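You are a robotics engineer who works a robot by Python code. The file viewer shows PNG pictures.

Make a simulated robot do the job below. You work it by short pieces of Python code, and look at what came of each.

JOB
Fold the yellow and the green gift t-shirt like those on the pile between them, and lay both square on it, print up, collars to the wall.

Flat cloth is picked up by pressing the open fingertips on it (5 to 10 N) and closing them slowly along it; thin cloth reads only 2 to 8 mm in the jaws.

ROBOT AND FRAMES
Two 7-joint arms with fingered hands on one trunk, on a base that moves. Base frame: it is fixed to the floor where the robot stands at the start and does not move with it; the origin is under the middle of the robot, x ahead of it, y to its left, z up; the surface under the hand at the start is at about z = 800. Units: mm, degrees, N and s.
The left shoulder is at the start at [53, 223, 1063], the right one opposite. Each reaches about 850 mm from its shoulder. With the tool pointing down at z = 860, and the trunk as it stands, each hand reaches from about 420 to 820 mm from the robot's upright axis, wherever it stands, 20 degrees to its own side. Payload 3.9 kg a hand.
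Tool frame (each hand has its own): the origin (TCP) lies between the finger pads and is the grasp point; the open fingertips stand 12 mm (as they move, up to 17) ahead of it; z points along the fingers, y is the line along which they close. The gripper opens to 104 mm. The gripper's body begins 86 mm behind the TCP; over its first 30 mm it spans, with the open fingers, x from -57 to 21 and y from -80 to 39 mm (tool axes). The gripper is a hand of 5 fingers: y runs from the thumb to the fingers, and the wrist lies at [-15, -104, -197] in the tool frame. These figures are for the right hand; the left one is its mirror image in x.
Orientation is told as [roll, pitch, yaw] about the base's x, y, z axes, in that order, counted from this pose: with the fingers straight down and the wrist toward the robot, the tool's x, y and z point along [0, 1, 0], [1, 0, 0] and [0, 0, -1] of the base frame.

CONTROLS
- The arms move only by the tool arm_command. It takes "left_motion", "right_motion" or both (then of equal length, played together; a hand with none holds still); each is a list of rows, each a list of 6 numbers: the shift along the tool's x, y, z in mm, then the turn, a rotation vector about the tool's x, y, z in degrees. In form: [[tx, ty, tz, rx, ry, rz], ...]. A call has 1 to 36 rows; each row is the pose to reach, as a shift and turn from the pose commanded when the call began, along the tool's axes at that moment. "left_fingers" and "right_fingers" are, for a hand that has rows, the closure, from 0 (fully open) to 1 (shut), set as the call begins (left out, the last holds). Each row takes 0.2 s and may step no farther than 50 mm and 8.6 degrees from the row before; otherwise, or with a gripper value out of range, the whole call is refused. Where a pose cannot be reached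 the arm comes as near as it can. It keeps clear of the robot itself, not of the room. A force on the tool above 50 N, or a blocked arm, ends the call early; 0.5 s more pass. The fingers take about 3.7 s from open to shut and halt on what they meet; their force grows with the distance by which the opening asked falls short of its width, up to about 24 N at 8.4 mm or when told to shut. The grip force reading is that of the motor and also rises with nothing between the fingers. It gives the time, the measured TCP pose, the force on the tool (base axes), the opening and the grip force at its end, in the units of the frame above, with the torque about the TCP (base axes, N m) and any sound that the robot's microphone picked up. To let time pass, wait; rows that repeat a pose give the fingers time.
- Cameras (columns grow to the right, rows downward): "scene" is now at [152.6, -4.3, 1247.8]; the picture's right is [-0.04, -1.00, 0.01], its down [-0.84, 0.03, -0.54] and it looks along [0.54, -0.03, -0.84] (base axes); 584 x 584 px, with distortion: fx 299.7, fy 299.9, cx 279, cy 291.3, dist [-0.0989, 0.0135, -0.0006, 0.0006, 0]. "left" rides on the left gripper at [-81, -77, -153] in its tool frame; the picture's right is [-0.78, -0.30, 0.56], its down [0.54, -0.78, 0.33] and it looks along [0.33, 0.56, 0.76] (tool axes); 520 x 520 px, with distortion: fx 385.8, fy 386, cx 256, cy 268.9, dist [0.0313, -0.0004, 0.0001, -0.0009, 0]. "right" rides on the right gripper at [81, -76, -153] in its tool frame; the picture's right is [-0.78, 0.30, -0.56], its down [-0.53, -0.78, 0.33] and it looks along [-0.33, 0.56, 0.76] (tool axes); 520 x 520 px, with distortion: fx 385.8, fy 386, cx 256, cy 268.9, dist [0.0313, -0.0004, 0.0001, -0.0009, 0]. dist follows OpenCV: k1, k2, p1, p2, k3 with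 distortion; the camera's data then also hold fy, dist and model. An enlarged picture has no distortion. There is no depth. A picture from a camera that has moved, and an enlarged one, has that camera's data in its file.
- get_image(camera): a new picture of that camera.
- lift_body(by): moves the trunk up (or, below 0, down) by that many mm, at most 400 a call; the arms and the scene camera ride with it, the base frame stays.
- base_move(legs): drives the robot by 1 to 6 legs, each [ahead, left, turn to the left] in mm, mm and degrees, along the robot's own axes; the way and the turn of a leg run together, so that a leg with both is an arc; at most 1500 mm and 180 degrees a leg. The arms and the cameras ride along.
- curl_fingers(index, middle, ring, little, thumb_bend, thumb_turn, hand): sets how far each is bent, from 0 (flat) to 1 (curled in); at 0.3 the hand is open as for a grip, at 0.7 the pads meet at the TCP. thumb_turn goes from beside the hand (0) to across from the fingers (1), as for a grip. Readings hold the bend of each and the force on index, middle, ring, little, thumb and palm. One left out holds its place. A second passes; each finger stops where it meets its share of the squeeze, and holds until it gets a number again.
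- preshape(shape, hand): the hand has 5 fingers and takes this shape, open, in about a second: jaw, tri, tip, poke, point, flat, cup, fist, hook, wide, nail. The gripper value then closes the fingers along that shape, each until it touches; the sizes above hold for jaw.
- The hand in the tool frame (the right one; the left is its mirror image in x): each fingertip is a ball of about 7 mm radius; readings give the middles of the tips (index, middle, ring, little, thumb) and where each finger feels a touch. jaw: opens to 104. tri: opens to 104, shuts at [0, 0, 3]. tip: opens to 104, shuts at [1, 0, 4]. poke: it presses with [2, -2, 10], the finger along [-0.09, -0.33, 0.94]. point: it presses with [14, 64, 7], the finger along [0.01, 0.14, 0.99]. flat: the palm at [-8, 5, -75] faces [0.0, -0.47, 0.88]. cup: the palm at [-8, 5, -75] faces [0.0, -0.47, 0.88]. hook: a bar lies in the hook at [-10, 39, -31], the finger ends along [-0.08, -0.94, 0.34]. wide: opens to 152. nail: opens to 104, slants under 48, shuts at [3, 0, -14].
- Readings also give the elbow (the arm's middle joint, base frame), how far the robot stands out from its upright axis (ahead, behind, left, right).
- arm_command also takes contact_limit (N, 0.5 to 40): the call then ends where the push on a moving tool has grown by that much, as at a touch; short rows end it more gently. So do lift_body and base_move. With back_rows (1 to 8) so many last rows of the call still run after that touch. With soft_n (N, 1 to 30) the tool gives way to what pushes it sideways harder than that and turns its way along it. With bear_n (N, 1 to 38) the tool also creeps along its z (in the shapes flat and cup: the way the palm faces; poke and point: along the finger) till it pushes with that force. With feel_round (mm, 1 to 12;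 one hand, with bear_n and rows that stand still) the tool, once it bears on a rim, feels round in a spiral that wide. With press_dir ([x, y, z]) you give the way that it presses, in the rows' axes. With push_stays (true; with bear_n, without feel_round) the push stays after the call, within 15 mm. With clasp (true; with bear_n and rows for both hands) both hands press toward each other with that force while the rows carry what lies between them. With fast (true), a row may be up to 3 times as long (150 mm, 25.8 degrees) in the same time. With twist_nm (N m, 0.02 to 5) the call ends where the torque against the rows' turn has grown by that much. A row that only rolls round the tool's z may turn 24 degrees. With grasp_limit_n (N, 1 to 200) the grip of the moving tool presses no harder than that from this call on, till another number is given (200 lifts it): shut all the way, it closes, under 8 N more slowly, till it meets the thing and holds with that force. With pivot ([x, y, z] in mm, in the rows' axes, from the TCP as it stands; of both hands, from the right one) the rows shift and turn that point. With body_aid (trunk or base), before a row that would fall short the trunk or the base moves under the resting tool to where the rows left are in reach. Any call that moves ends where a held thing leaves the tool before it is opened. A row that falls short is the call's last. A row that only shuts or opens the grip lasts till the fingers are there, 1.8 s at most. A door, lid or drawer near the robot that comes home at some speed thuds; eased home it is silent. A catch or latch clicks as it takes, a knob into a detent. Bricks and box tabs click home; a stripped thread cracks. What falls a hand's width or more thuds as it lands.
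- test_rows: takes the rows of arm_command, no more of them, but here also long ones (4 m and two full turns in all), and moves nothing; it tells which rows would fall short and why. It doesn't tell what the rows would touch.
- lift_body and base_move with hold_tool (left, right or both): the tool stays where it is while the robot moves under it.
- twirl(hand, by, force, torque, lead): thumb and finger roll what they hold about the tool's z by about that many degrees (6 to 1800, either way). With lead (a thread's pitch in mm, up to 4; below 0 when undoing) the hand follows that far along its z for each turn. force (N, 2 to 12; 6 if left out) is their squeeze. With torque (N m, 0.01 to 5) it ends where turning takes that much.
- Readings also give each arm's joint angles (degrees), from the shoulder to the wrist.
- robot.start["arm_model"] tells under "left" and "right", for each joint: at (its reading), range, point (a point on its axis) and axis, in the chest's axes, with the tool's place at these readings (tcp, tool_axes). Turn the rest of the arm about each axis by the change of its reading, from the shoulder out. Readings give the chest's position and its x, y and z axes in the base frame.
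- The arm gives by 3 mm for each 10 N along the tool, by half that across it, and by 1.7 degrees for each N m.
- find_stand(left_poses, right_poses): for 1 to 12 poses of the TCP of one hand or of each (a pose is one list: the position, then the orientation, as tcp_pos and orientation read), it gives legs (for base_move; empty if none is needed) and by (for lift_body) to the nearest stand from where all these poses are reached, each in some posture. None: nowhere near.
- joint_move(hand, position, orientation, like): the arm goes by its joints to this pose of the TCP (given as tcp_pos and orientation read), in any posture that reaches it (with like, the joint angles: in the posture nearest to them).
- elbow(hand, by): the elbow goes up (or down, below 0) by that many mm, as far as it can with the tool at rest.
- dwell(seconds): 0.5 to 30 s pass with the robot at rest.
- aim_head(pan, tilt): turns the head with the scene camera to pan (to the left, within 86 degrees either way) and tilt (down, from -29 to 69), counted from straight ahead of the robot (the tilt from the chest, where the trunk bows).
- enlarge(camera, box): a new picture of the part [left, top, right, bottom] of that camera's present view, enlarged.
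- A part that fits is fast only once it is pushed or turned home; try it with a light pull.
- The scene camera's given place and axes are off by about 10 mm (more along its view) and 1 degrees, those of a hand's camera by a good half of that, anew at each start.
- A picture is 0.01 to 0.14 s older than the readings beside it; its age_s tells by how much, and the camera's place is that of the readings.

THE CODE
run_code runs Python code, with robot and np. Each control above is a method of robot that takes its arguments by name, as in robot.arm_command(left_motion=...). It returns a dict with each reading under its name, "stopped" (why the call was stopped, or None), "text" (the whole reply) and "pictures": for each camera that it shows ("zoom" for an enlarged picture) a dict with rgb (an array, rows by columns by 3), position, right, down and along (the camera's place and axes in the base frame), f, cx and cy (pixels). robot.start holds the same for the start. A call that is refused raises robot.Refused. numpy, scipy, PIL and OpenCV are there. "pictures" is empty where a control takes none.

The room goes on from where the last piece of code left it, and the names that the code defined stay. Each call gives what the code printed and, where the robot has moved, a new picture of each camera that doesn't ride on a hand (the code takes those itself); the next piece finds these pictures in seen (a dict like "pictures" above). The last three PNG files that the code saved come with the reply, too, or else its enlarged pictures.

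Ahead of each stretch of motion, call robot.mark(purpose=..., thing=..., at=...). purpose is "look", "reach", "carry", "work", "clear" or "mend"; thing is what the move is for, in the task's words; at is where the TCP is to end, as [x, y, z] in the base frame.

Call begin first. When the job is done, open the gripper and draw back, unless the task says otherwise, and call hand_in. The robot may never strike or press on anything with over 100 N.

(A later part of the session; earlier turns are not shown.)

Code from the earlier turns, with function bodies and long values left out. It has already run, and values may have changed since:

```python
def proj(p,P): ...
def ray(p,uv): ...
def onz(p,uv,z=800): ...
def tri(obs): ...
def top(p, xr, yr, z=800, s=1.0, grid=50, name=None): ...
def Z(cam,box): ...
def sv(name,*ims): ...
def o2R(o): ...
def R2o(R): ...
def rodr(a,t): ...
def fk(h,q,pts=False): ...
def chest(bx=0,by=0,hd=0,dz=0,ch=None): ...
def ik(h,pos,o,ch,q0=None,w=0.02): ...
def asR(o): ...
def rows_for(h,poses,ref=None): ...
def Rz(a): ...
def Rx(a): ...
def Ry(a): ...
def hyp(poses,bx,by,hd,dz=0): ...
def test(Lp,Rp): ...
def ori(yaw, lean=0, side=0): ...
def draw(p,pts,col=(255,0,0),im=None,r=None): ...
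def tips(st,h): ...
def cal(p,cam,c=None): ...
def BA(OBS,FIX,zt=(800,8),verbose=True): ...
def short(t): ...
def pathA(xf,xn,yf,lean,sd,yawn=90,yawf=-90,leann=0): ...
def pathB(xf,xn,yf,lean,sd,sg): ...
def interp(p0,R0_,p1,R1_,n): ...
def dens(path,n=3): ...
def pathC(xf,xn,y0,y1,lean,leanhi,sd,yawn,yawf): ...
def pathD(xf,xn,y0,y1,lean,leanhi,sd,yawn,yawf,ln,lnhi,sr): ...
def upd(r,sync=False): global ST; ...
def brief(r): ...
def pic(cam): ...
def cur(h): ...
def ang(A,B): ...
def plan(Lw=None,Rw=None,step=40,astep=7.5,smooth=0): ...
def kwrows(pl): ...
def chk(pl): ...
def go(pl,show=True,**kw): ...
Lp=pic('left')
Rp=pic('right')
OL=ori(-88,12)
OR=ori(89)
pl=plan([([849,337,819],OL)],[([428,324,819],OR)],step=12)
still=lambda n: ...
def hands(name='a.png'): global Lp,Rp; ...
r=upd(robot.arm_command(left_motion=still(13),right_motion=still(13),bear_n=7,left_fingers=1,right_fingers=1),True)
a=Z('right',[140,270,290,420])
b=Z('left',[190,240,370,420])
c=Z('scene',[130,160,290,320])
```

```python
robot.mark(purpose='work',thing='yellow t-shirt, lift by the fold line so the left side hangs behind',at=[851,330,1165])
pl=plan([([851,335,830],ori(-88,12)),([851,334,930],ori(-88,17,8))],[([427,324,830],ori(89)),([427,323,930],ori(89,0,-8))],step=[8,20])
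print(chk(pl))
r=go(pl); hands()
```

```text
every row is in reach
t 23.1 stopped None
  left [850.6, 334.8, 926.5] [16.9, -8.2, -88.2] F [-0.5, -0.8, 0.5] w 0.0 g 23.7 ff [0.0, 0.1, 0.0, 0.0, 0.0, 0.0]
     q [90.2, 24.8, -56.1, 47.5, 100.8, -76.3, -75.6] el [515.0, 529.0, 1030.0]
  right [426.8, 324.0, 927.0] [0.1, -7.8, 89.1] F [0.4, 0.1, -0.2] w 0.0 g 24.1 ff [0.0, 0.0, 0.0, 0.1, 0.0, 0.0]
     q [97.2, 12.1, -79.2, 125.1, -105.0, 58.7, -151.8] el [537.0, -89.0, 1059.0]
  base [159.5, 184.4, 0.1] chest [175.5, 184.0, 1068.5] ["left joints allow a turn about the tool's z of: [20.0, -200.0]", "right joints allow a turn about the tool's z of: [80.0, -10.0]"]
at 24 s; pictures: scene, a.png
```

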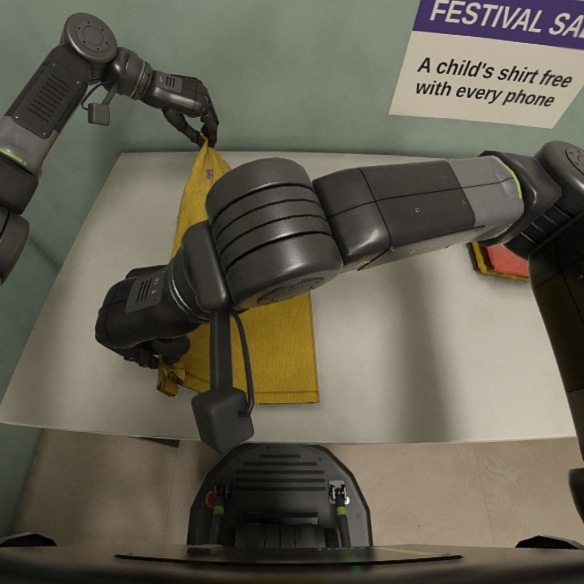

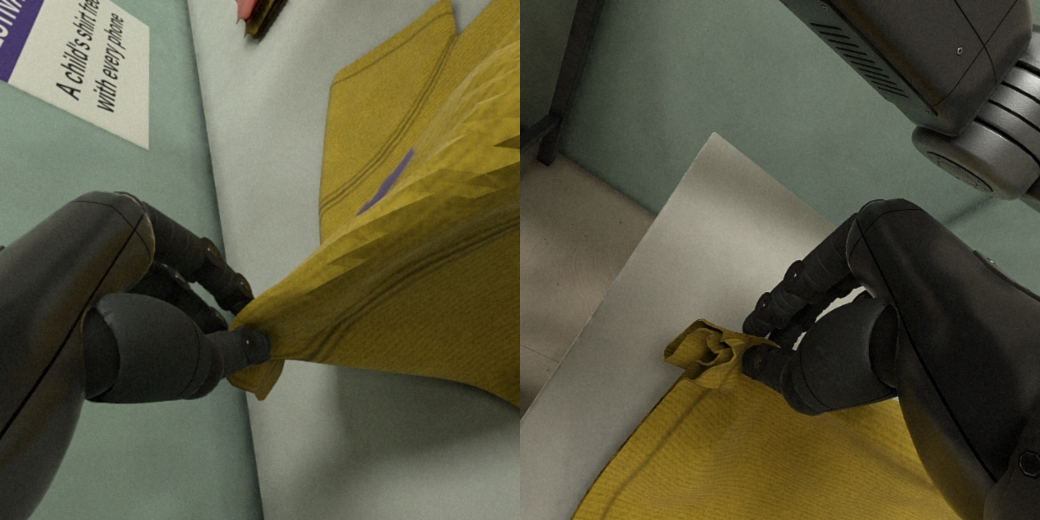

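```python
pl=plan([([851,332,1175],ori(-88,28,22))],[([426,320,1175],ori(89,0,-22))],step=22)
print(chk(pl))
r=go(pl); hands()
```

```text
every row is in reach
t 26.8 stopped None
  left [850.8, 331.7, 1175.1] [27.4, -23.0, -88.2] F [-0.6, -0.4, 0.2] w 0.0 g 24.4 ff [0.1, 0.1, 0.1, 0.1, 0.0, 0.1]
     q [110.1, 22.1, -48.4, 37.3, 106.4, -79.9, -71.4] el [512.0, 516.0, 1139.0]
  right [425.6, 319.7, 1174.5] [0.4, -22.0, 88.7] F [1.2, -0.1, -0.3] w 0.0 g 24.4 ff [0.0, 0.0, 0.1, 0.0, 0.0, 0.0]
     q [113.9, 12.7, -52.6, 111.7, -79.9, 64.7, -156.6] el [520.0, -96.0, 1161.0]
  base [159.6, 184.4, 0.1] chest [174.9, 183.9, 1069.6] ["left joints allow a turn about the tool's z of: [10.0, -180.0]", "right joints allow a turn about the tool's z of: [60.0, -10.0]"]
at 27 s; pictures: scene, a.png
```

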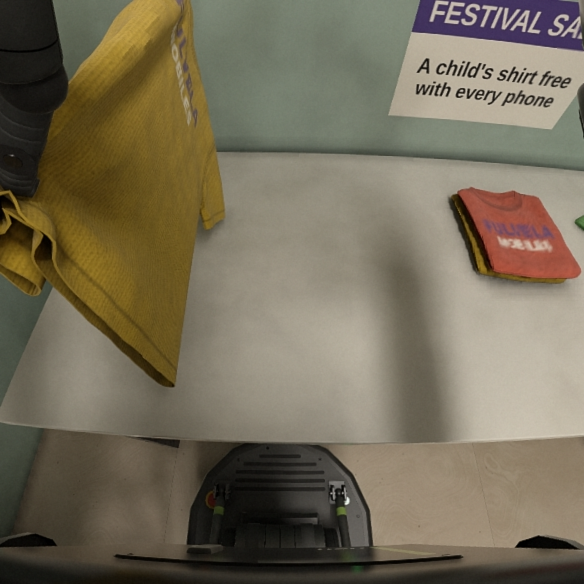

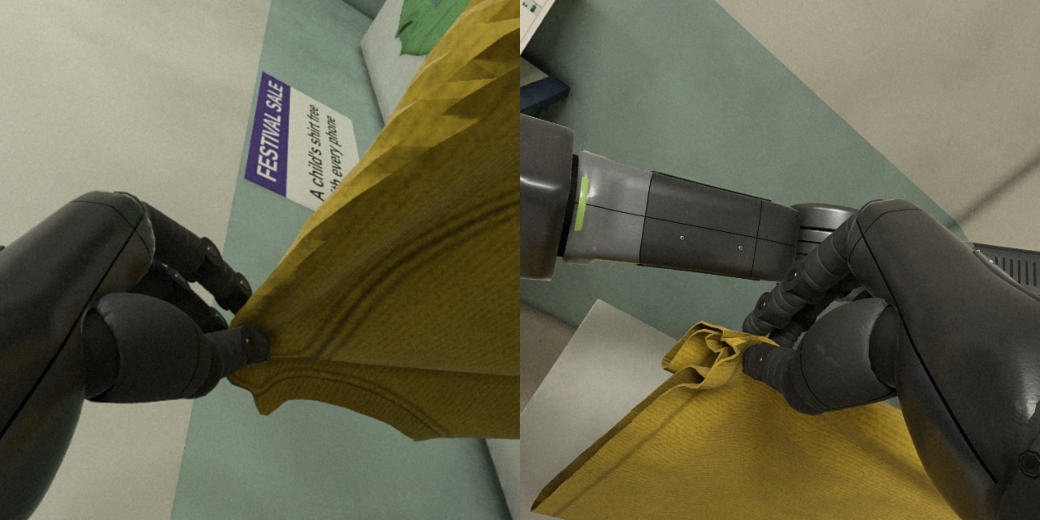

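```python
a=cal(Z('scene',[160,140,270,250]),'scene'); b=cal(Z('scene',[0,0,400,400]),'scene')
sv('a.png',a['rgb'],b['rgb'])
S=pic('scene')
def ony(p,uv,y):
    d=ray(p,uv); return p['position']+d*(y-p['position'][1])/d[1]
for uv in [(205,229),(224,220),(173,387)]:
    print(uv,[ony(S,uv,y).round() for y in (310,325,340)],onz(S,uv,800).round())
```

```text
(205, 229) [array([656., 310., 891.]), array([698., 325., 847.]), array([740., 340., 803.])] [743. 341. 800.]
(224, 220) [array([789., 310., 779.]), array([848., 325., 721.]), array([907., 340., 663.])] [768. 305. 800.]
(173, 387) [array([399., 310., 905.]), array([410., 325., 862.]), array([420., 340., 820.])] [425. 347. 800.]
at 27 s; pictures: a.png
```

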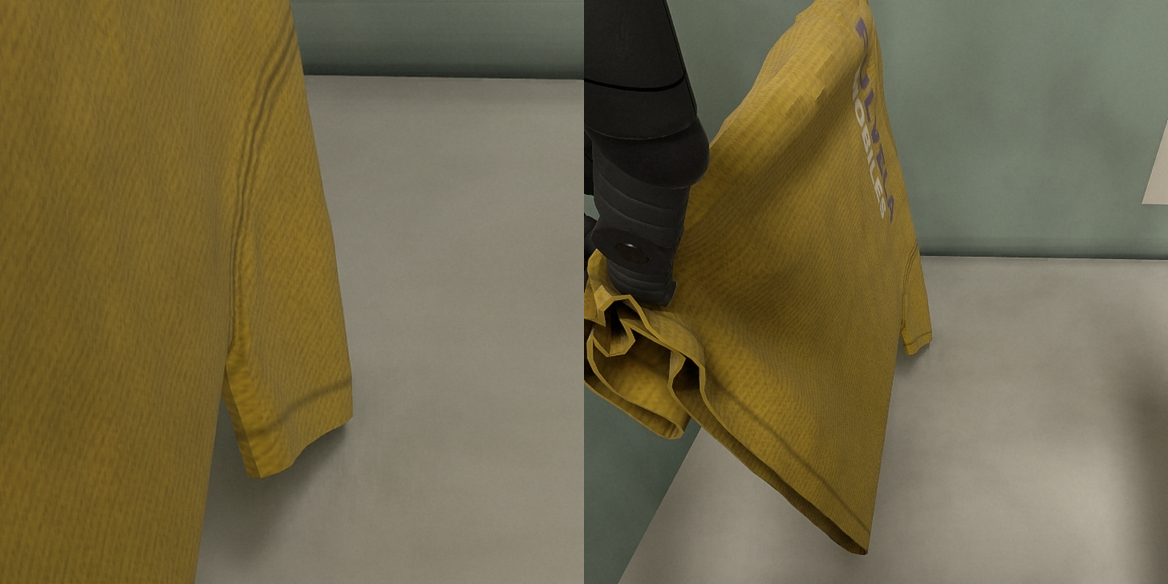

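```python
Lw=[([851,300,1178],ori(-88,28,22)),([851,108,975],ori(-88,20,10))]
Rw=[([426,288,1178],ori(89,0,-20)),([426,96,975],ori(86,-10,0))]
back=plan(Lw+[([851,300,815],ori(-88,12,0))],Rw+[([426,288,815],ori(89))],step=22)
print(len(back['left']),chk(back))
pl=plan(Lw,Rw,step=[17,18],smooth=1); print(len(pl['left']),chk(pl))
```

```text
27 every row is in reach
18 every row is in reach
at 27 s; pictures: scene
```

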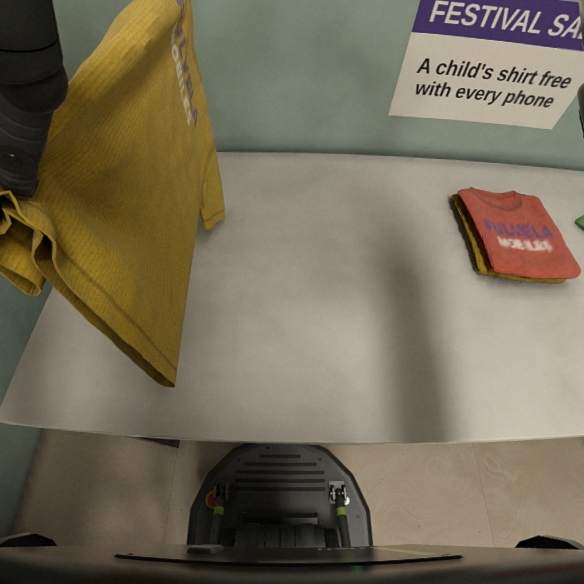

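```python
robot.mark(purpose='work',thing='yellow t-shirt, lay the right side and sleeve print down',at=[851,108,975])
r=go(pl); hands()
S=pic('scene'); top(S,(300,1050),(-150,650),z=802,s=1,name='b.png')
```

```text
t 31.3 stopped None
  left [851.4, 105.9, 974.0] [19.5, -10.5, -87.9] F [-1.2, -0.4, 0.4] w 0.0 g 24.6 ff [0.0, 0.1, 0.1, 0.0, 0.0, 0.0]
     q [97.4, 0.6, -61.2, 38.6, 94.7, -63.7, -61.4] el [540.0, 392.0, 1067.0]
  right [425.7, 93.7, 974.4] [10.0, 0.4, 86.1] F [1.4, 0.2, 0.1] w 0.0 g 24.6 ff [0.0, 0.0, 0.0, 0.0, 0.0, 0.0]
     q [82.2, 46.9, -45.6, 135.8, -67.6, 83.0, -172.4] el [441.0, -269.0, 1011.0]
  base [159.6, 184.3, 0.1] chest [175.1, 181.5, 1069.3] ["left joints allow a turn about the tool's z of: [10.0, -140.0]", "right joints allow a turn about the tool's z of: [30.0, 0.0]"]
at 32 s; pictures: scene, a.png, b.png
```

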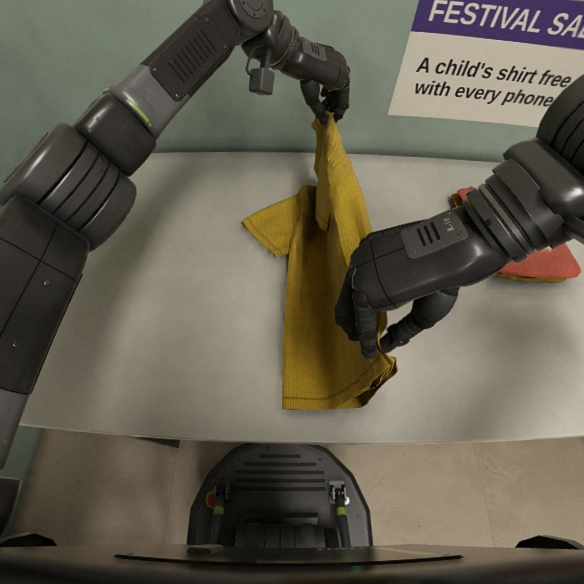

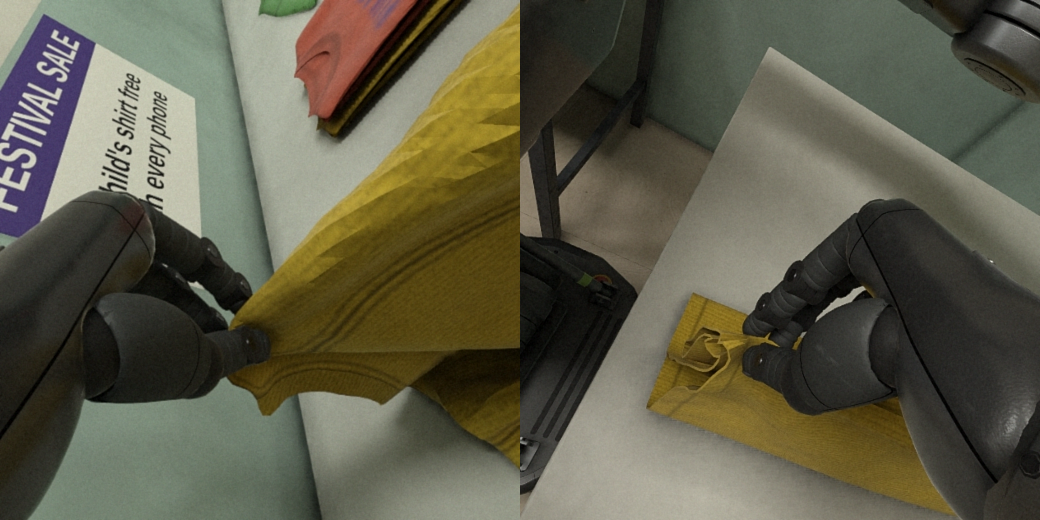

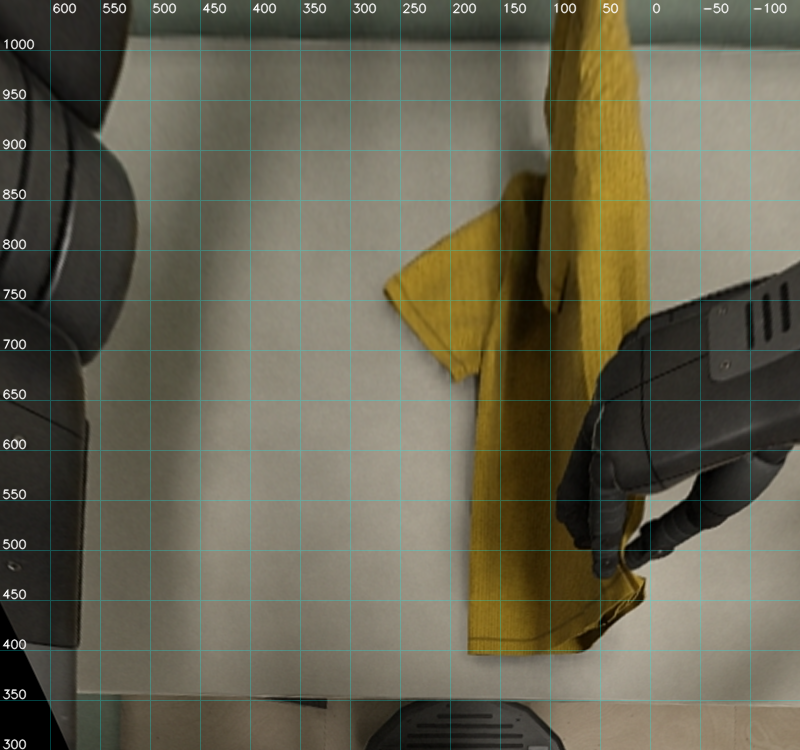

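```python
a=cal(Z('scene',[225,100,405,280]),'scene'); b=cal(Z('right',[100,270,300,470]),'right')
sv('a.png',a['rgb'],b['rgb'])
sv('b.png',top(Rp,(330,680),(0,300),z=802,s=1.6),top(Lp,(650,1000),(-50,250),z=802,s=1.6))
```

```text
at 32 s; pictures: a.png, b.png
```

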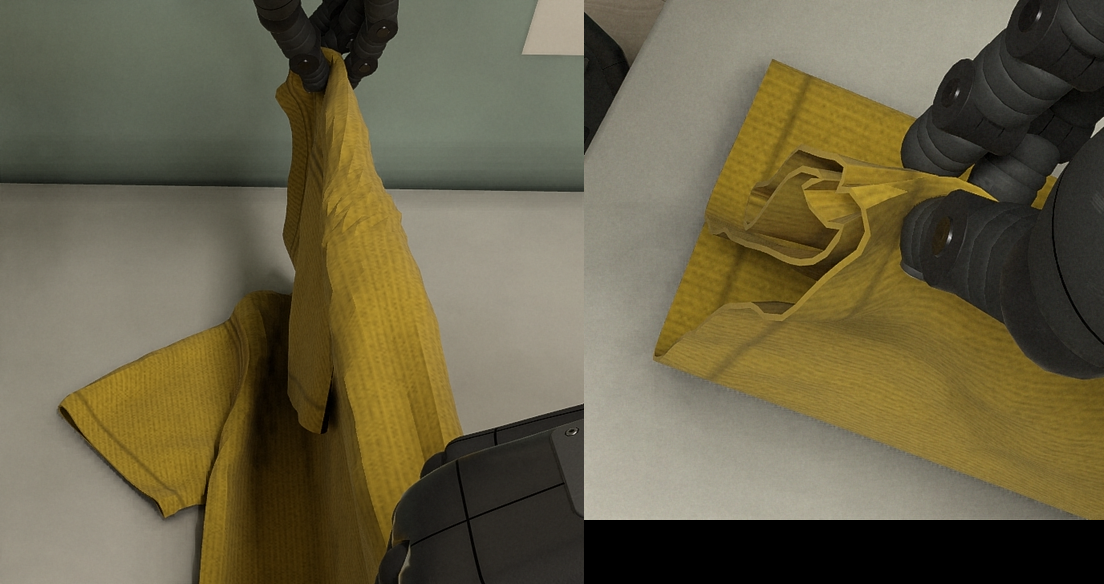

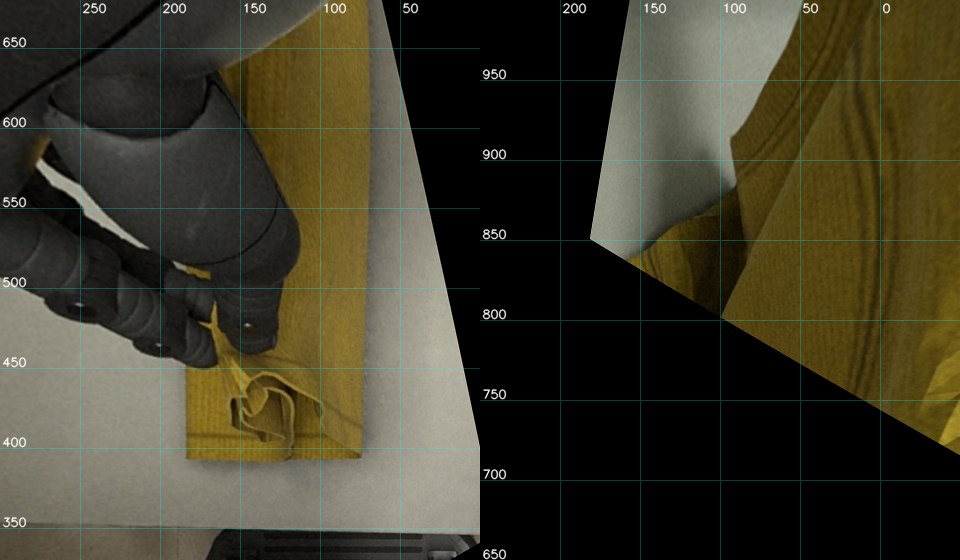

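```python
robot.mark(purpose='work',thing='yellow t-shirt, fold the body over both sides',at=[851,261,824])
Lw=[([851,128,968],ori(-88,19,10)),([851,205,895],ori(-89,15,15)),([851,261,826],ori(-90,12,20))]
Rw=[([426,118,968],ori(87,-9,0)),([426,204,895],ori(88,-4,5)),([426,266,826],ori(88,0,12))]
pl=plan(Lw,Rw,step=[12,16,13],smooth=1); c=chk(pl); print(len(pl['left']),c)
if c.startswith('every'):
    r=go(pl); hands()
    S=pic('scene'); top(S,(300,1050),(-150,650),z=806,s=1,name='b.png')
```

```text
19 every row is in reach
t 37.2 stopped None
  left [851.0, 262.8, 825.9] [12.2, -20.2, -89.9] F [-0.6, -0.1, 0.4] w 0.0 g 24.2 ff [0.0, 0.0, 0.0, 0.0, 0.0, 0.0]
     q [80.6, 14.2, -50.6, 32.5, 107.1, -71.9, -89.1] el [521.0, 472.0, 976.0]
  right [426.6, 268.1, 825.2] [-0.3, 12.2, 88.0] F [0.6, -0.1, 0.1] w 0.0 g 24.1 ff [0.0, 0.1, 0.0, 0.0, 0.1, 0.0]
     q [80.6, 9.4, -80.2, 123.6, -111.5, 82.4, -157.5] el [524.0, -74.0, 966.0]
  base [159.5, 184.4, 0.1] chest [175.2, 183.7, 1069.1] ["left joints allow a turn about the tool's z of: [0.0, -50.0]", "right joints allow a turn about the tool's z of: [110.0, -10.0]"]
at 37 s; pictures: scene, a.png, b.png
```

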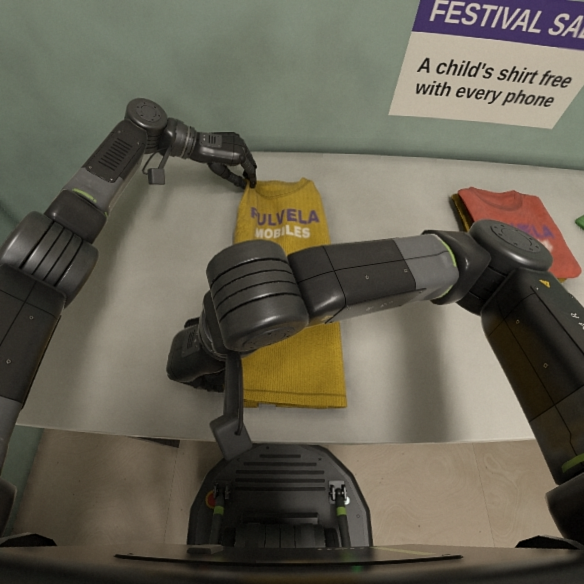

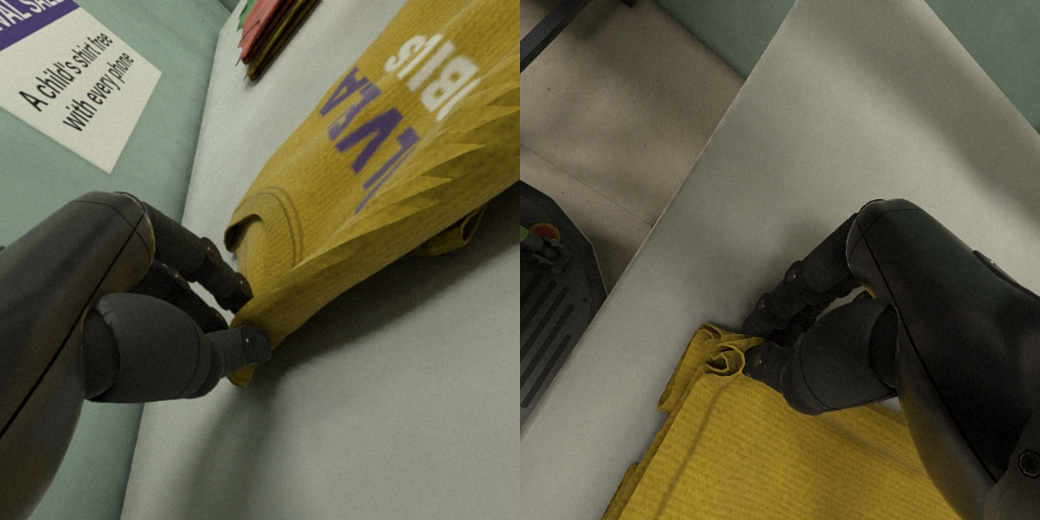

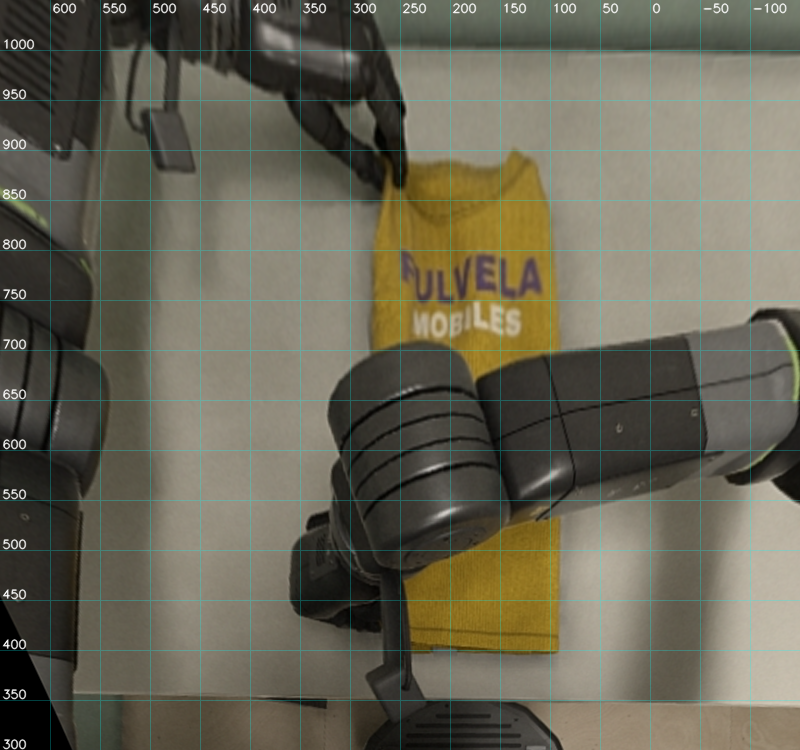

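```python
robot.mark(purpose='clear',thing='yellow t-shirt',at=[835,310,905])
pL,RL=cur('left'); pR,RR=cur('right')
d=[(0,0),(1,0),(3,0),(6,0),(9,1),(12,2),(16,4),(20,8),(25,15),(31,28),(37,45),(42,65),(45,80)]
pl={'left':[(pL+[0,a,b],RL) for a,b in d],'right':[(pR+[0,a*0.8,b],RR) for a,b in d]}
print(chk(pl))
r=go(pl,left_fingers=0.5,right_fingers=0.5); hands()
S=pic('scene'); top(S,(300,1050),(-150,650),z=806,s=1,name='b.png')
```

```text
every row is in reach
t 41.3 stopped None
  left [852.2, 308.2, 906.0] [12.1, -20.2, -89.8] F [0.4, 0.5, 0.1] w 52.1 g 0.0 ff [0.0, 0.0, 0.1, 0.1, 0.0, 0.0]
     q [87.8, 19.3, -51.6, 34.3, 109.8, -78.6, -84.5] el [523.0, 500.0, 1017.0]
  right [426.0, 304.1, 905.3] [-0.3, 12.2, 88.0] F [-0.3, -0.2, -0.1] w 52.1 g 0.1 ff [0.0, 0.0, 0.0, 0.0, 0.0, 0.0]
     q [89.6, 0.6, -72.0, 117.0, -101.5, 87.7, -154.9] el [537.0, -24.0, 1018.0]
  base [159.5, 184.4, 0.1] chest [175.3, 184.4, 1069.0] ["left joints allow a turn about the tool's z of: [10.0, -190.0]", "right joints allow a turn about the tool's z of: [90.0, -10.0]"]
at 41 s; pictures: scene, a.png, b.png
```

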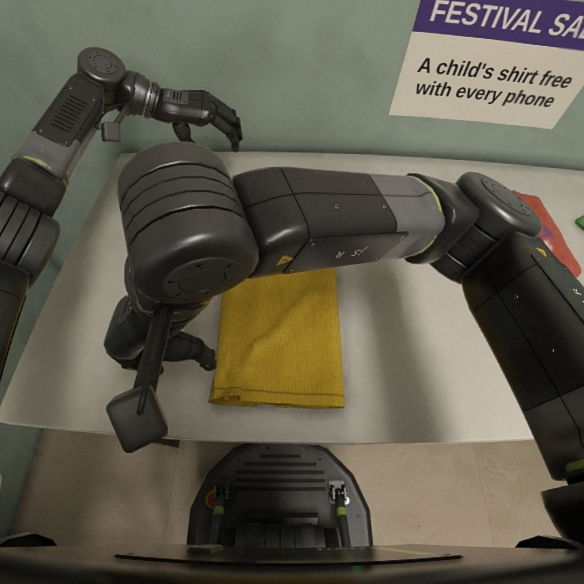

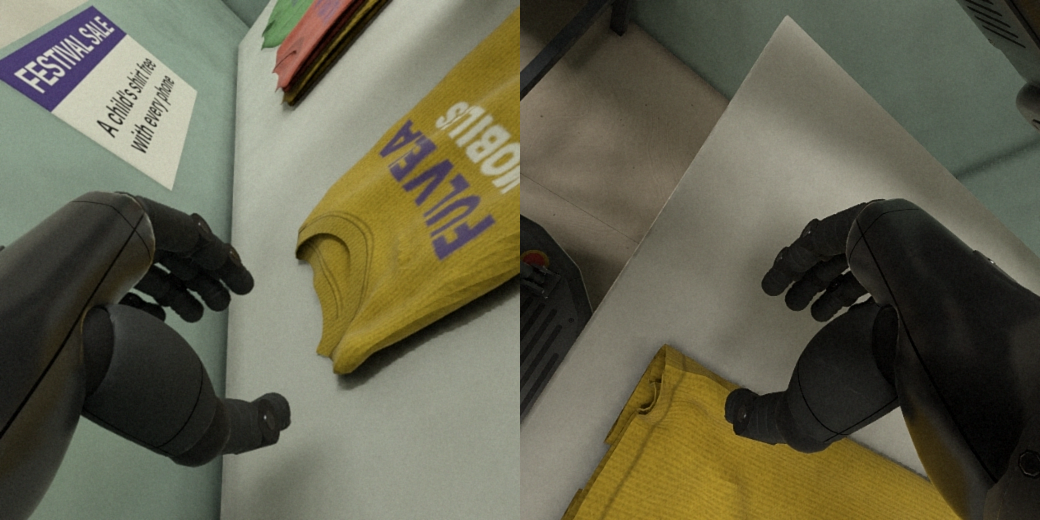

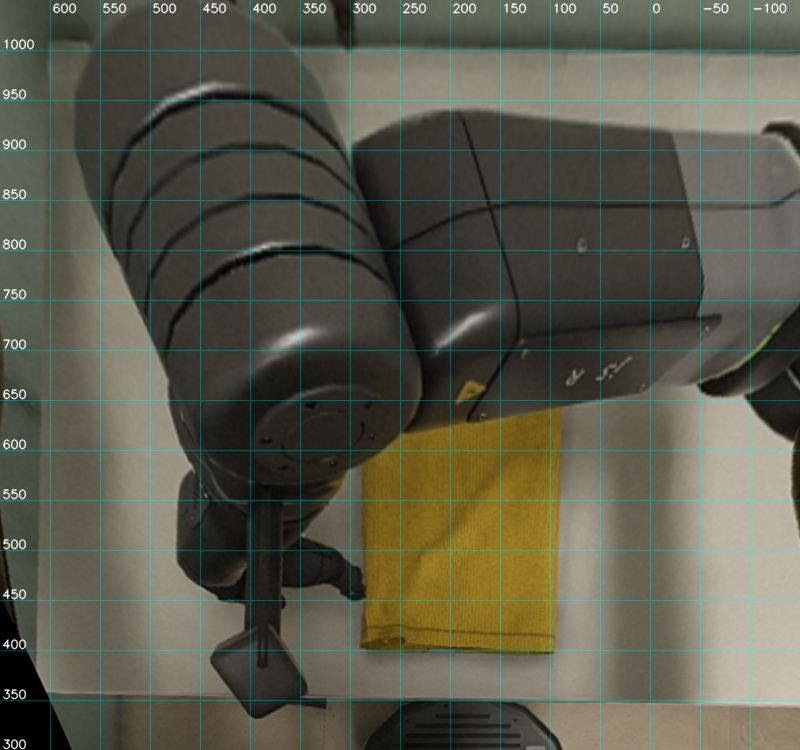

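```python
def pair(x,yc,z,d=70,yaw=15,side=8,lean=0,rot=0):
    Q=Rz(rot); c=np.array([x,yc,z],float)
    return (c+Q@[0,d,0],Q@ori(-yaw,lean,side)),(c+Q@[0,-d,0],Q@ori(yaw,lean,-side))
for yaw,side in [(0,15),(0,20),(10,10),(15,8),(15,12),(20,5),(20,10),(25,0),(30,0),(30,5)]:
    wl=[([680,370,940],ori(-35,5,5))]; wr=[([560,20,940],ori(35,0,-5))]
    for x,zz,le in [(645,860,0),(645,815,0),(700,1080,15),(850,1070,25),(645,850,20)]:
        a,b=pair(x,193,zz,70,yaw,side,le); wl.append(a); wr.append(b)
    pl=plan(wl,wr,step=70,astep=12); print(yaw,side,len(pl['left']),chk(pl))
```

```text
0 15 22 every row is in reach
0 20 22 every row is in reach
10 10 21 every row is in reach
15 8 21 every row is in reach
15 12 21 every row is in reach
20 5 21 every row is in reach
20 10 21 every row is in reach
25 0 21 every row is in reach
30 0 21 every row is in reach
30 5 21 every row is in reach
at 41 s; pictures: scene
```

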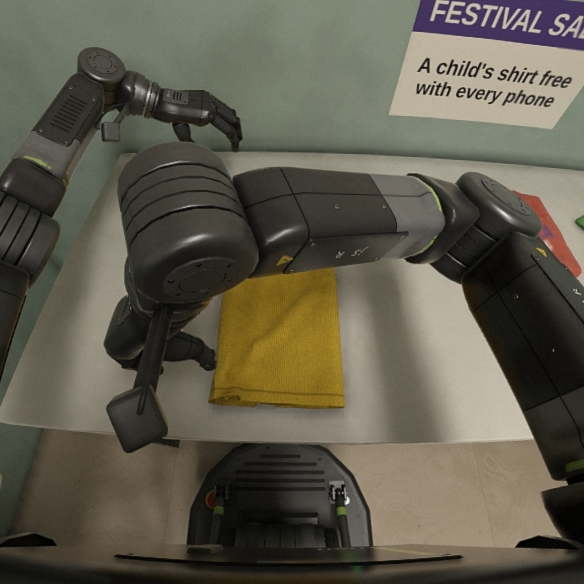

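```python
for yaw,side in [(0,0),(0,8),(10,0),(10,5),(15,3)]:
    wl=[([680,370,940],ori(-35,5,5))]; wr=[([560,20,940],ori(35,0,-5))]
    a,b=pair(645,193,860,70,yaw,side,0); wl.append(a); wr.append(b)
    pl=plan(wl,wr,step=70,astep=12); print(yaw,side,len(pl['left']),chk(pl))
robot.mark(purpose='reach',thing='yellow t-shirt, both edges at half length',at=[650,263,830])
pl=plan([([690,335,915],ori(-40,4,14))],[([590,55,915],ori(35,0,-10))],step=36); c=chk(pl); print(c)
r=go(pl,left_fingers=0.42,right_fingers=0.42); hands()
S=pic('scene'); top(S,(350,1000),(-450,400),z=810,s=1.3,name='b.png')
```

```text
0 0 8 every row is in reach
0 8 8 every row is in reach
10 0 8 every row is in reach
10 5 8 every row is in reach
15 3 8 every row is in reach
every row is in reach
t 44.3 stopped None
  left [688.8, 334.8, 914.4] [-8.3, -11.8, -38.8] F [-0.2, 0.4, 0.5] w 58.9 g 0.0 ff [0.1, 0.1, 0.0, 0.0, 0.1, 0.1]
     q [79.5, 56.3, -61.8, 109.8, 81.5, -55.4, 13.7] el [400.0, 669.0, 1008.0]
  right [590.0, 55.3, 915.6] [8.1, -5.6, 34.5] F [-0.3, 0.0, 0.2] w 58.9 g 0.1 ff [0.0, 0.1, 0.0, 0.1, 0.0, 0.1]
     q [72.8, 56.9, -51.9, 130.5, -108.3, 71.3, -143.7] el [391.0, -306.0, 991.0]
  base [159.5, 184.4, 0.1] chest [174.2, 183.1, 1068.9] ["left joints allow a turn about the tool's z of: [170.0, -160.0]", "right joints allow a turn about the tool's z of: [340.0, -20.0]"]
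at 44 s; pictures: scene, a.png, b.png
```

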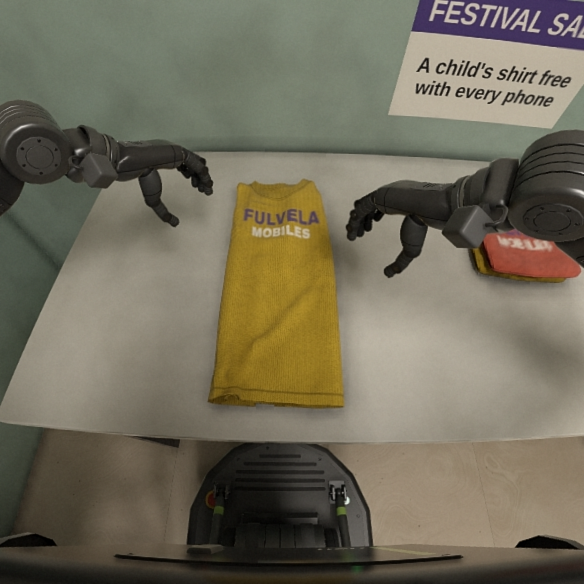

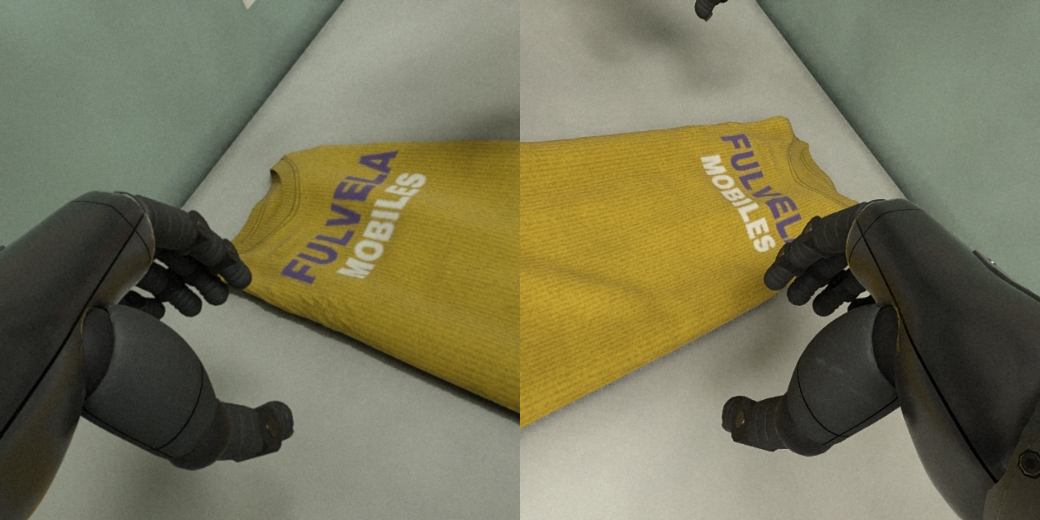

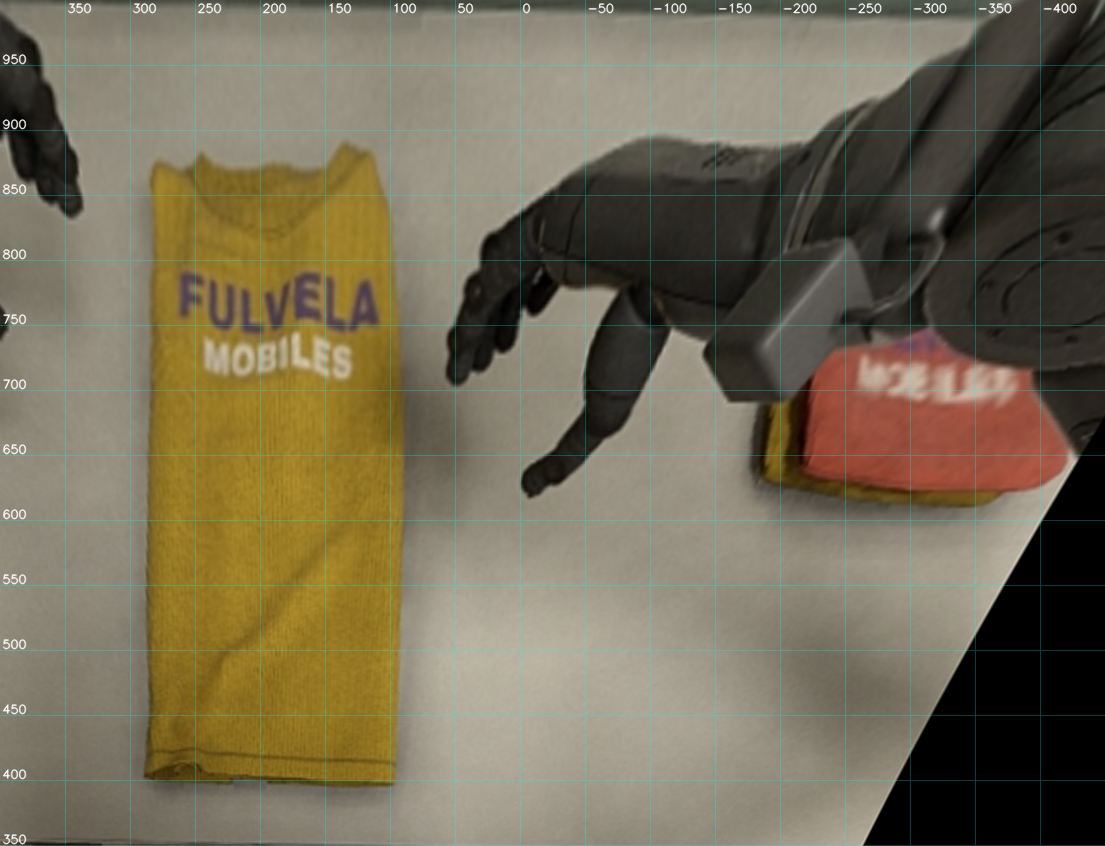

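```python
a1,b1=pair(636,188,865,76,17,13,2); a2,b2=pair(636,188,832,70,15,12.5,2)
def campos(h,pose): return pose[0]+pose[1]@np.array([-81 if h=='left' else 81,-76,-153])
print('cam gap',np.linalg.norm(campos('left',a2)-campos('right',b2)))
pl=plan([a1,a2],[b1,b2],step=[25,14],smooth=1); print(chk(pl))
r=go(pl,show=False)
r=upd(robot.arm_command(left_motion=still(10),right_motion=still(10),bear_n=7),True); brief(r)
print(tips(r,'left').round(1),tips(r,'right').round(1))
hands()
```

```text
cam gap 90.40161673985176
every row is in reach
t 48.7 stopped None
  left [636.5, 254.8, 818.2] [-11.5, -5.1, -14.5] F [-0.4, 1.4, 7.0] w 58.9 g 0.0 ff [0.0, 0.0, 0.1, 0.0, 0.0, 0.0]
     q [71.4, 44.2, -71.3, 123.7, 41.0, -70.0, 66.7] el [435.0, 621.0, 954.0]
  right [636.4, 122.1, 816.2] [12.0, -5.1, 14.3] F [-0.6, -1.5, 6.8] w 59.3 g 0.1 ff [0.0, 0.0, 0.0, 0.0, 0.0, 0.0]
     q [64.2, 40.3, -63.3, 123.2, -141.4, 74.6, -117.0] el [433.0, -238.0, 921.0]
  base [159.5, 184.3, 0.1] chest [173.7, 183.0, 1067.8] ["left joints allow a turn about the tool's z of: [220.0, -110.0]", "right joints allow a turn about the tool's z of: [310.0, -40.0]"]
[[671.3 239.  818.3]
 [674.8 255.1 815. ]
 [680.  271.6 816.1]
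 [686.5 287.8 825.6]
 [599.9 263.6 812. ]] [[670.5 138.1 816.3]
 [675.6 121.4 813.4]
 [679.8 104.2 813.7]
 [684.6  88.1 823. ]
 [599.8 114.2 809.8]]
at 49 s; pictures: scene, a.png
```

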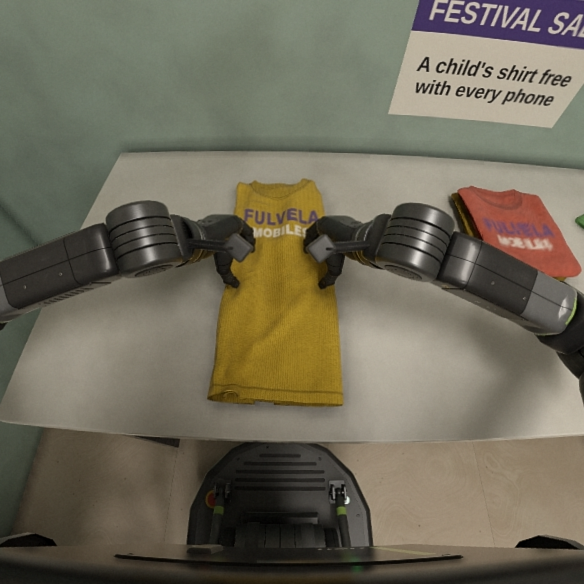

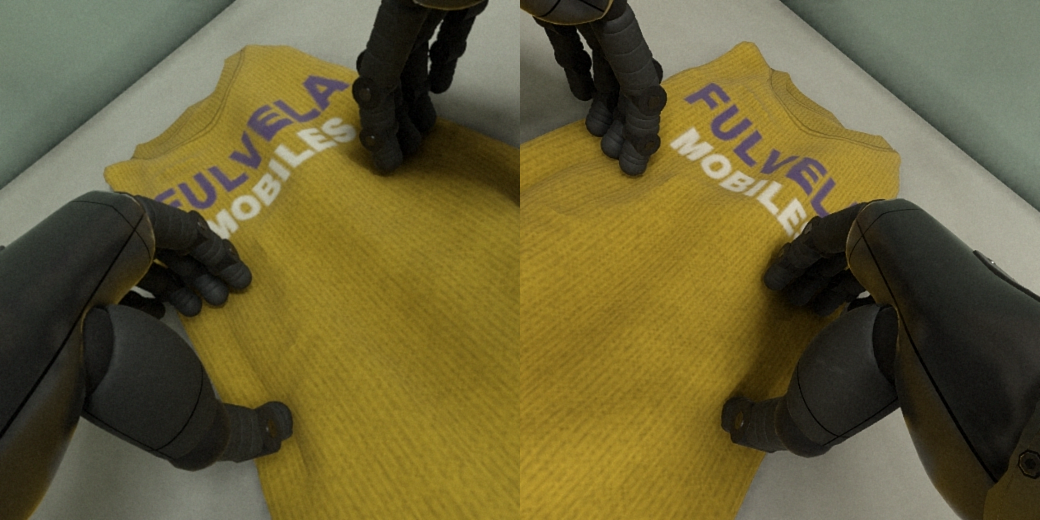

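```python
for h in ['left','right']:
    T=np.array(r[h+'_wrist_torque']); F=np.array(r[h+'_contact_force']); print(h,T,F,'cop x,y',-T[1]/F[2]*1000,T[0]/F[2]*1000)
print(r['text'])
```

```text
left [ 0.07  0.22 -0.02] [-0.4  1.4  7. ] cop x,y -31.42857142857143 10.0
right [-0.08  0.22  0.02] [-0.6 -1.5  6.8] cop x,y -32.352941176470594 -11.76470588235294
time_s: 48.7
left_tcp_pos: [636.5, 254.8, 818.2]
left_orientation: [-11.5, -5.1, -14.5]
left_contact_force: [-0.4, 1.4, 7.0]
left_mean force: [-0.26, 0.68, 2.81]
left_wrist_torque: [0.07, 0.22, -0.02]
left_width: 58.9
left_finger_force: 0.0
left_shape: jaw
left_bend: [0.47, 0.47, 0.47, 0.47, 0.48, 1.0]
left_finger forces: [0.0, 0.0, 0.1, 0.0, 0.0, 0.0]
left_fingertips: [[-5.8, 37.5, 4.5], [11.0, 36.6, 4.4], [27.7, 37.6, -0.1], [42.8, 40.6, -12.6], [-0.1, -38.0, 2.9]]
left_joint angles: [71.4, 44.2, -71.3, 123.7, 41.0, -70.0, 66.7]
left_elbow: [435.0, 621.0, 954.0]
right_tcp_pos: [636.4, 122.1, 816.2]
right_orientation: [12.0, -5.1, 14.3]
right_contact_force: [-0.6, -1.5, 6.8]
right_mean force: [-0.26, -0.62, 2.44]
right_wrist_torque: [-0.08, 0.22, 0.02]
right_width: 59.3
right_finger_force: 0.1
right_shape: jaw
right_bend: [0.47, 0.47, 0.47, 0.47, 0.48, 1.0]
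right_finger forces: [0.0, 0.0, 0.0, 0.0, 0.0, 0.0]
right_fingertips: [[6.3, 36.9, 4.6], [-11.4, 37.4, 3.9], [-28.7, 37.3, -0.1], [-43.2, 38.8, -12.6], [0.7, -37.8, 3.3]]
right_joint angles: [64.2, 40.3, -63.3, 123.2, -141.4, 74.6, -117.0]
right_elbow: [433.0, -238.0, 921.0]
left joints allow a turn about the tool's z of: [220.0, -110.0]
right joints allow a turn about the tool's z of: [310.0, -40.0]
trunk travel left (down, up): [-186.0, 205.0]
robot x, y, heading: [159.5, 184.3, 0.1]
stands out: [550.0, 420.0, 510.0, 500.0]
chest position: [173.7, 183.0, 1067.8]
chest axes: [[0.9884, 0.0008, -0.152], [-0.0008, 1.0, 0.0], [0.152, 0.0001, 0.9884]]
head pan, tilt: [0.1, 50.0]
at 49 s; pictures: none, as the robot has not moved
```

```python
rw=[[0,0,0,1.8,0,0]]+[[0,0,0,3.5,0,0]]*4
r=upd(robot.arm_command(left_motion=rw,right_motion=rw,bear_n=8),True); brief(r)
def cop(r):
    out={}
    for h in ['left','right']:
        T=np.array(r[h+'_wrist_torque']); F=np.array(r[h+'_contact_force']); out[h]=np.array([-T[1],T[0]])/max(F[2],0.5)*1000
    return out
c=cop(r); print(c)
if all(abs(v[0])<22 for v in c.values()):
    robot.mark(purpose='work',thing='yellow t-shirt, pinch up the half fold',at=[636,255,817])
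    r=upd(robot.arm_command(left_motion=still(12),right_motion=still(12),bear_n=8,left_fingers=1,right_fingers=1),True); brief(r)
    print(r['left_fingertips'],r['right_fingertips'])
hands()
```

```text
t 50.5 stopped None
  left [638.3, 254.3, 816.5] [-11.4, -2.2, -15.2] F [0.3, 0.2, 7.9] w 47.1 g 1.1 ff [0.1, 0.0, 0.1, 0.1, 0.0, 0.0]
     q [72.6, 43.2, -71.2, 121.4, 45.2, -70.9, 64.5] el [441.0, 617.0, 957.0]
  right [637.8, 122.7, 815.0] [11.6, -2.8, 14.9] F [0.9, 0.1, 6.3] w 48.3 g 1.2 ff [0.0, 0.0, 0.0, 0.1, 0.0, 0.1]
     q [65.4, 39.4, -63.5, 121.4, -138.4, 75.5, -118.4] el [439.0, -234.0, 925.0]
  base [159.6, 184.4, 0.1] chest [173.8, 183.0, 1067.9] ["left joints allow a turn about the tool's z of: [220.0, -110.0]", "right joints allow a turn about the tool's z of: [310.0, -40.0]"]
{'left': array([10.12658228,  6.32911392]), 'right': array([26.98412698, -1.58730159])}
at 51 s; pictures: scene, a.png
```

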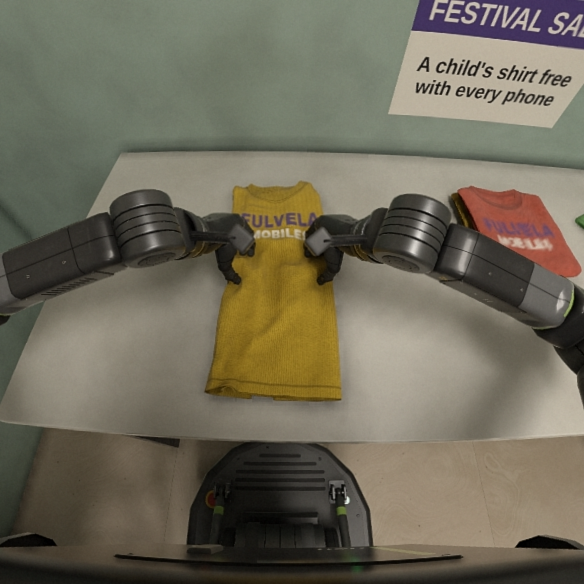

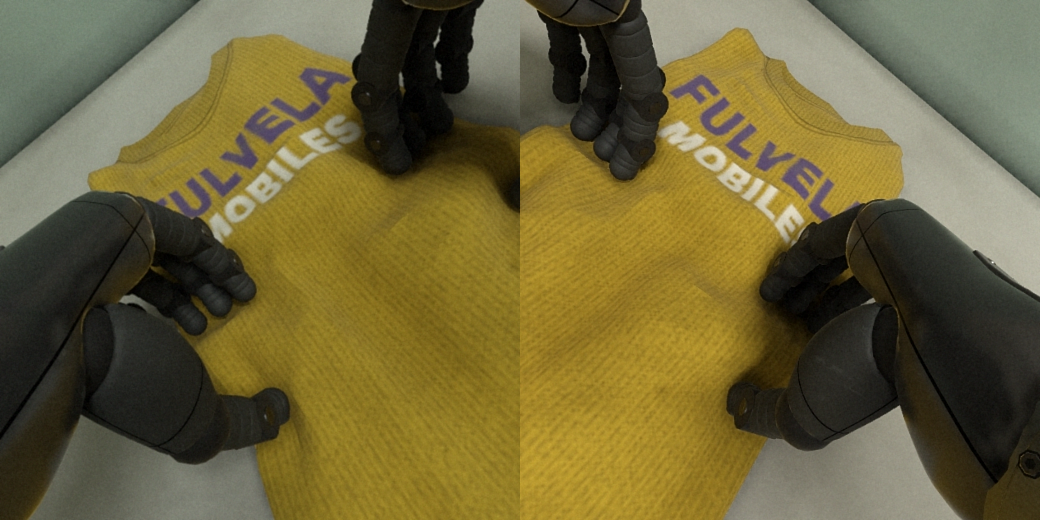

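```python
robot.mark(purpose='work',thing='yellow t-shirt, pinch up the half fold',at=[638,254,816])
an=[0.3,0.6,1.0,1.4,1.9,2.5,3.2,3.5,3.5,3.5,3.5]
r=upd(robot.arm_command(left_motion=[[0,0,0,-a,0,0] for a in an],right_motion=[[0,0,0,-a-0.5,0,0] for a in an],bear_n=8,left_fingers=1,right_fingers=1),True); brief(r)
print(r['left_fingertips'],r['right_fingertips'])
hands()
```

```text
t 53.6 stopped None
  left [638.0, 253.0, 816.1] [-11.4, -5.8, -14.4] F [1.0, -0.7, 8.4] w 7.6 g 24.6 ff [0.1, 0.0, 0.1, 0.0, 0.1, 0.0]
     q [70.8, 43.8, -71.3, 123.6, 39.5, -70.0, 67.1] el [436.0, 619.0, 951.0]
  right [637.4, 123.8, 814.6] [11.5, -6.3, 14.4] F [1.7, 1.3, 9.2] w 10.3 g 23.4 ff [0.1, 0.0, 0.0, 0.1, 0.0, 0.0]
     q [63.8, 40.2, -63.9, 123.5, -143.4, 74.1, -116.6] el [433.0, -237.0, 920.0]
  base [159.6, 184.4, 0.1] chest [173.5, 183.1, 1067.8] ["left joints allow a turn about the tool's z of: [220.0, -110.0]", "right joints allow a turn about the tool's z of: [310.0, -40.0]"]
[[-3.1, 12.4, 4.1], [11.3, 9.7, 3.9], [27.3, 7.4, -1.1], [42.7, 6.9, -12.5], [-2.2, -6.2, 0.7]] [[6.8, 13.3, 4.2], [-10.7, 10.7, 2.6], [-27.5, 7.2, -0.6], [-42.7, 7.8, -12.6], [3.5, -5.8, -1.2]]
at 54 s; pictures: scene, a.png
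```

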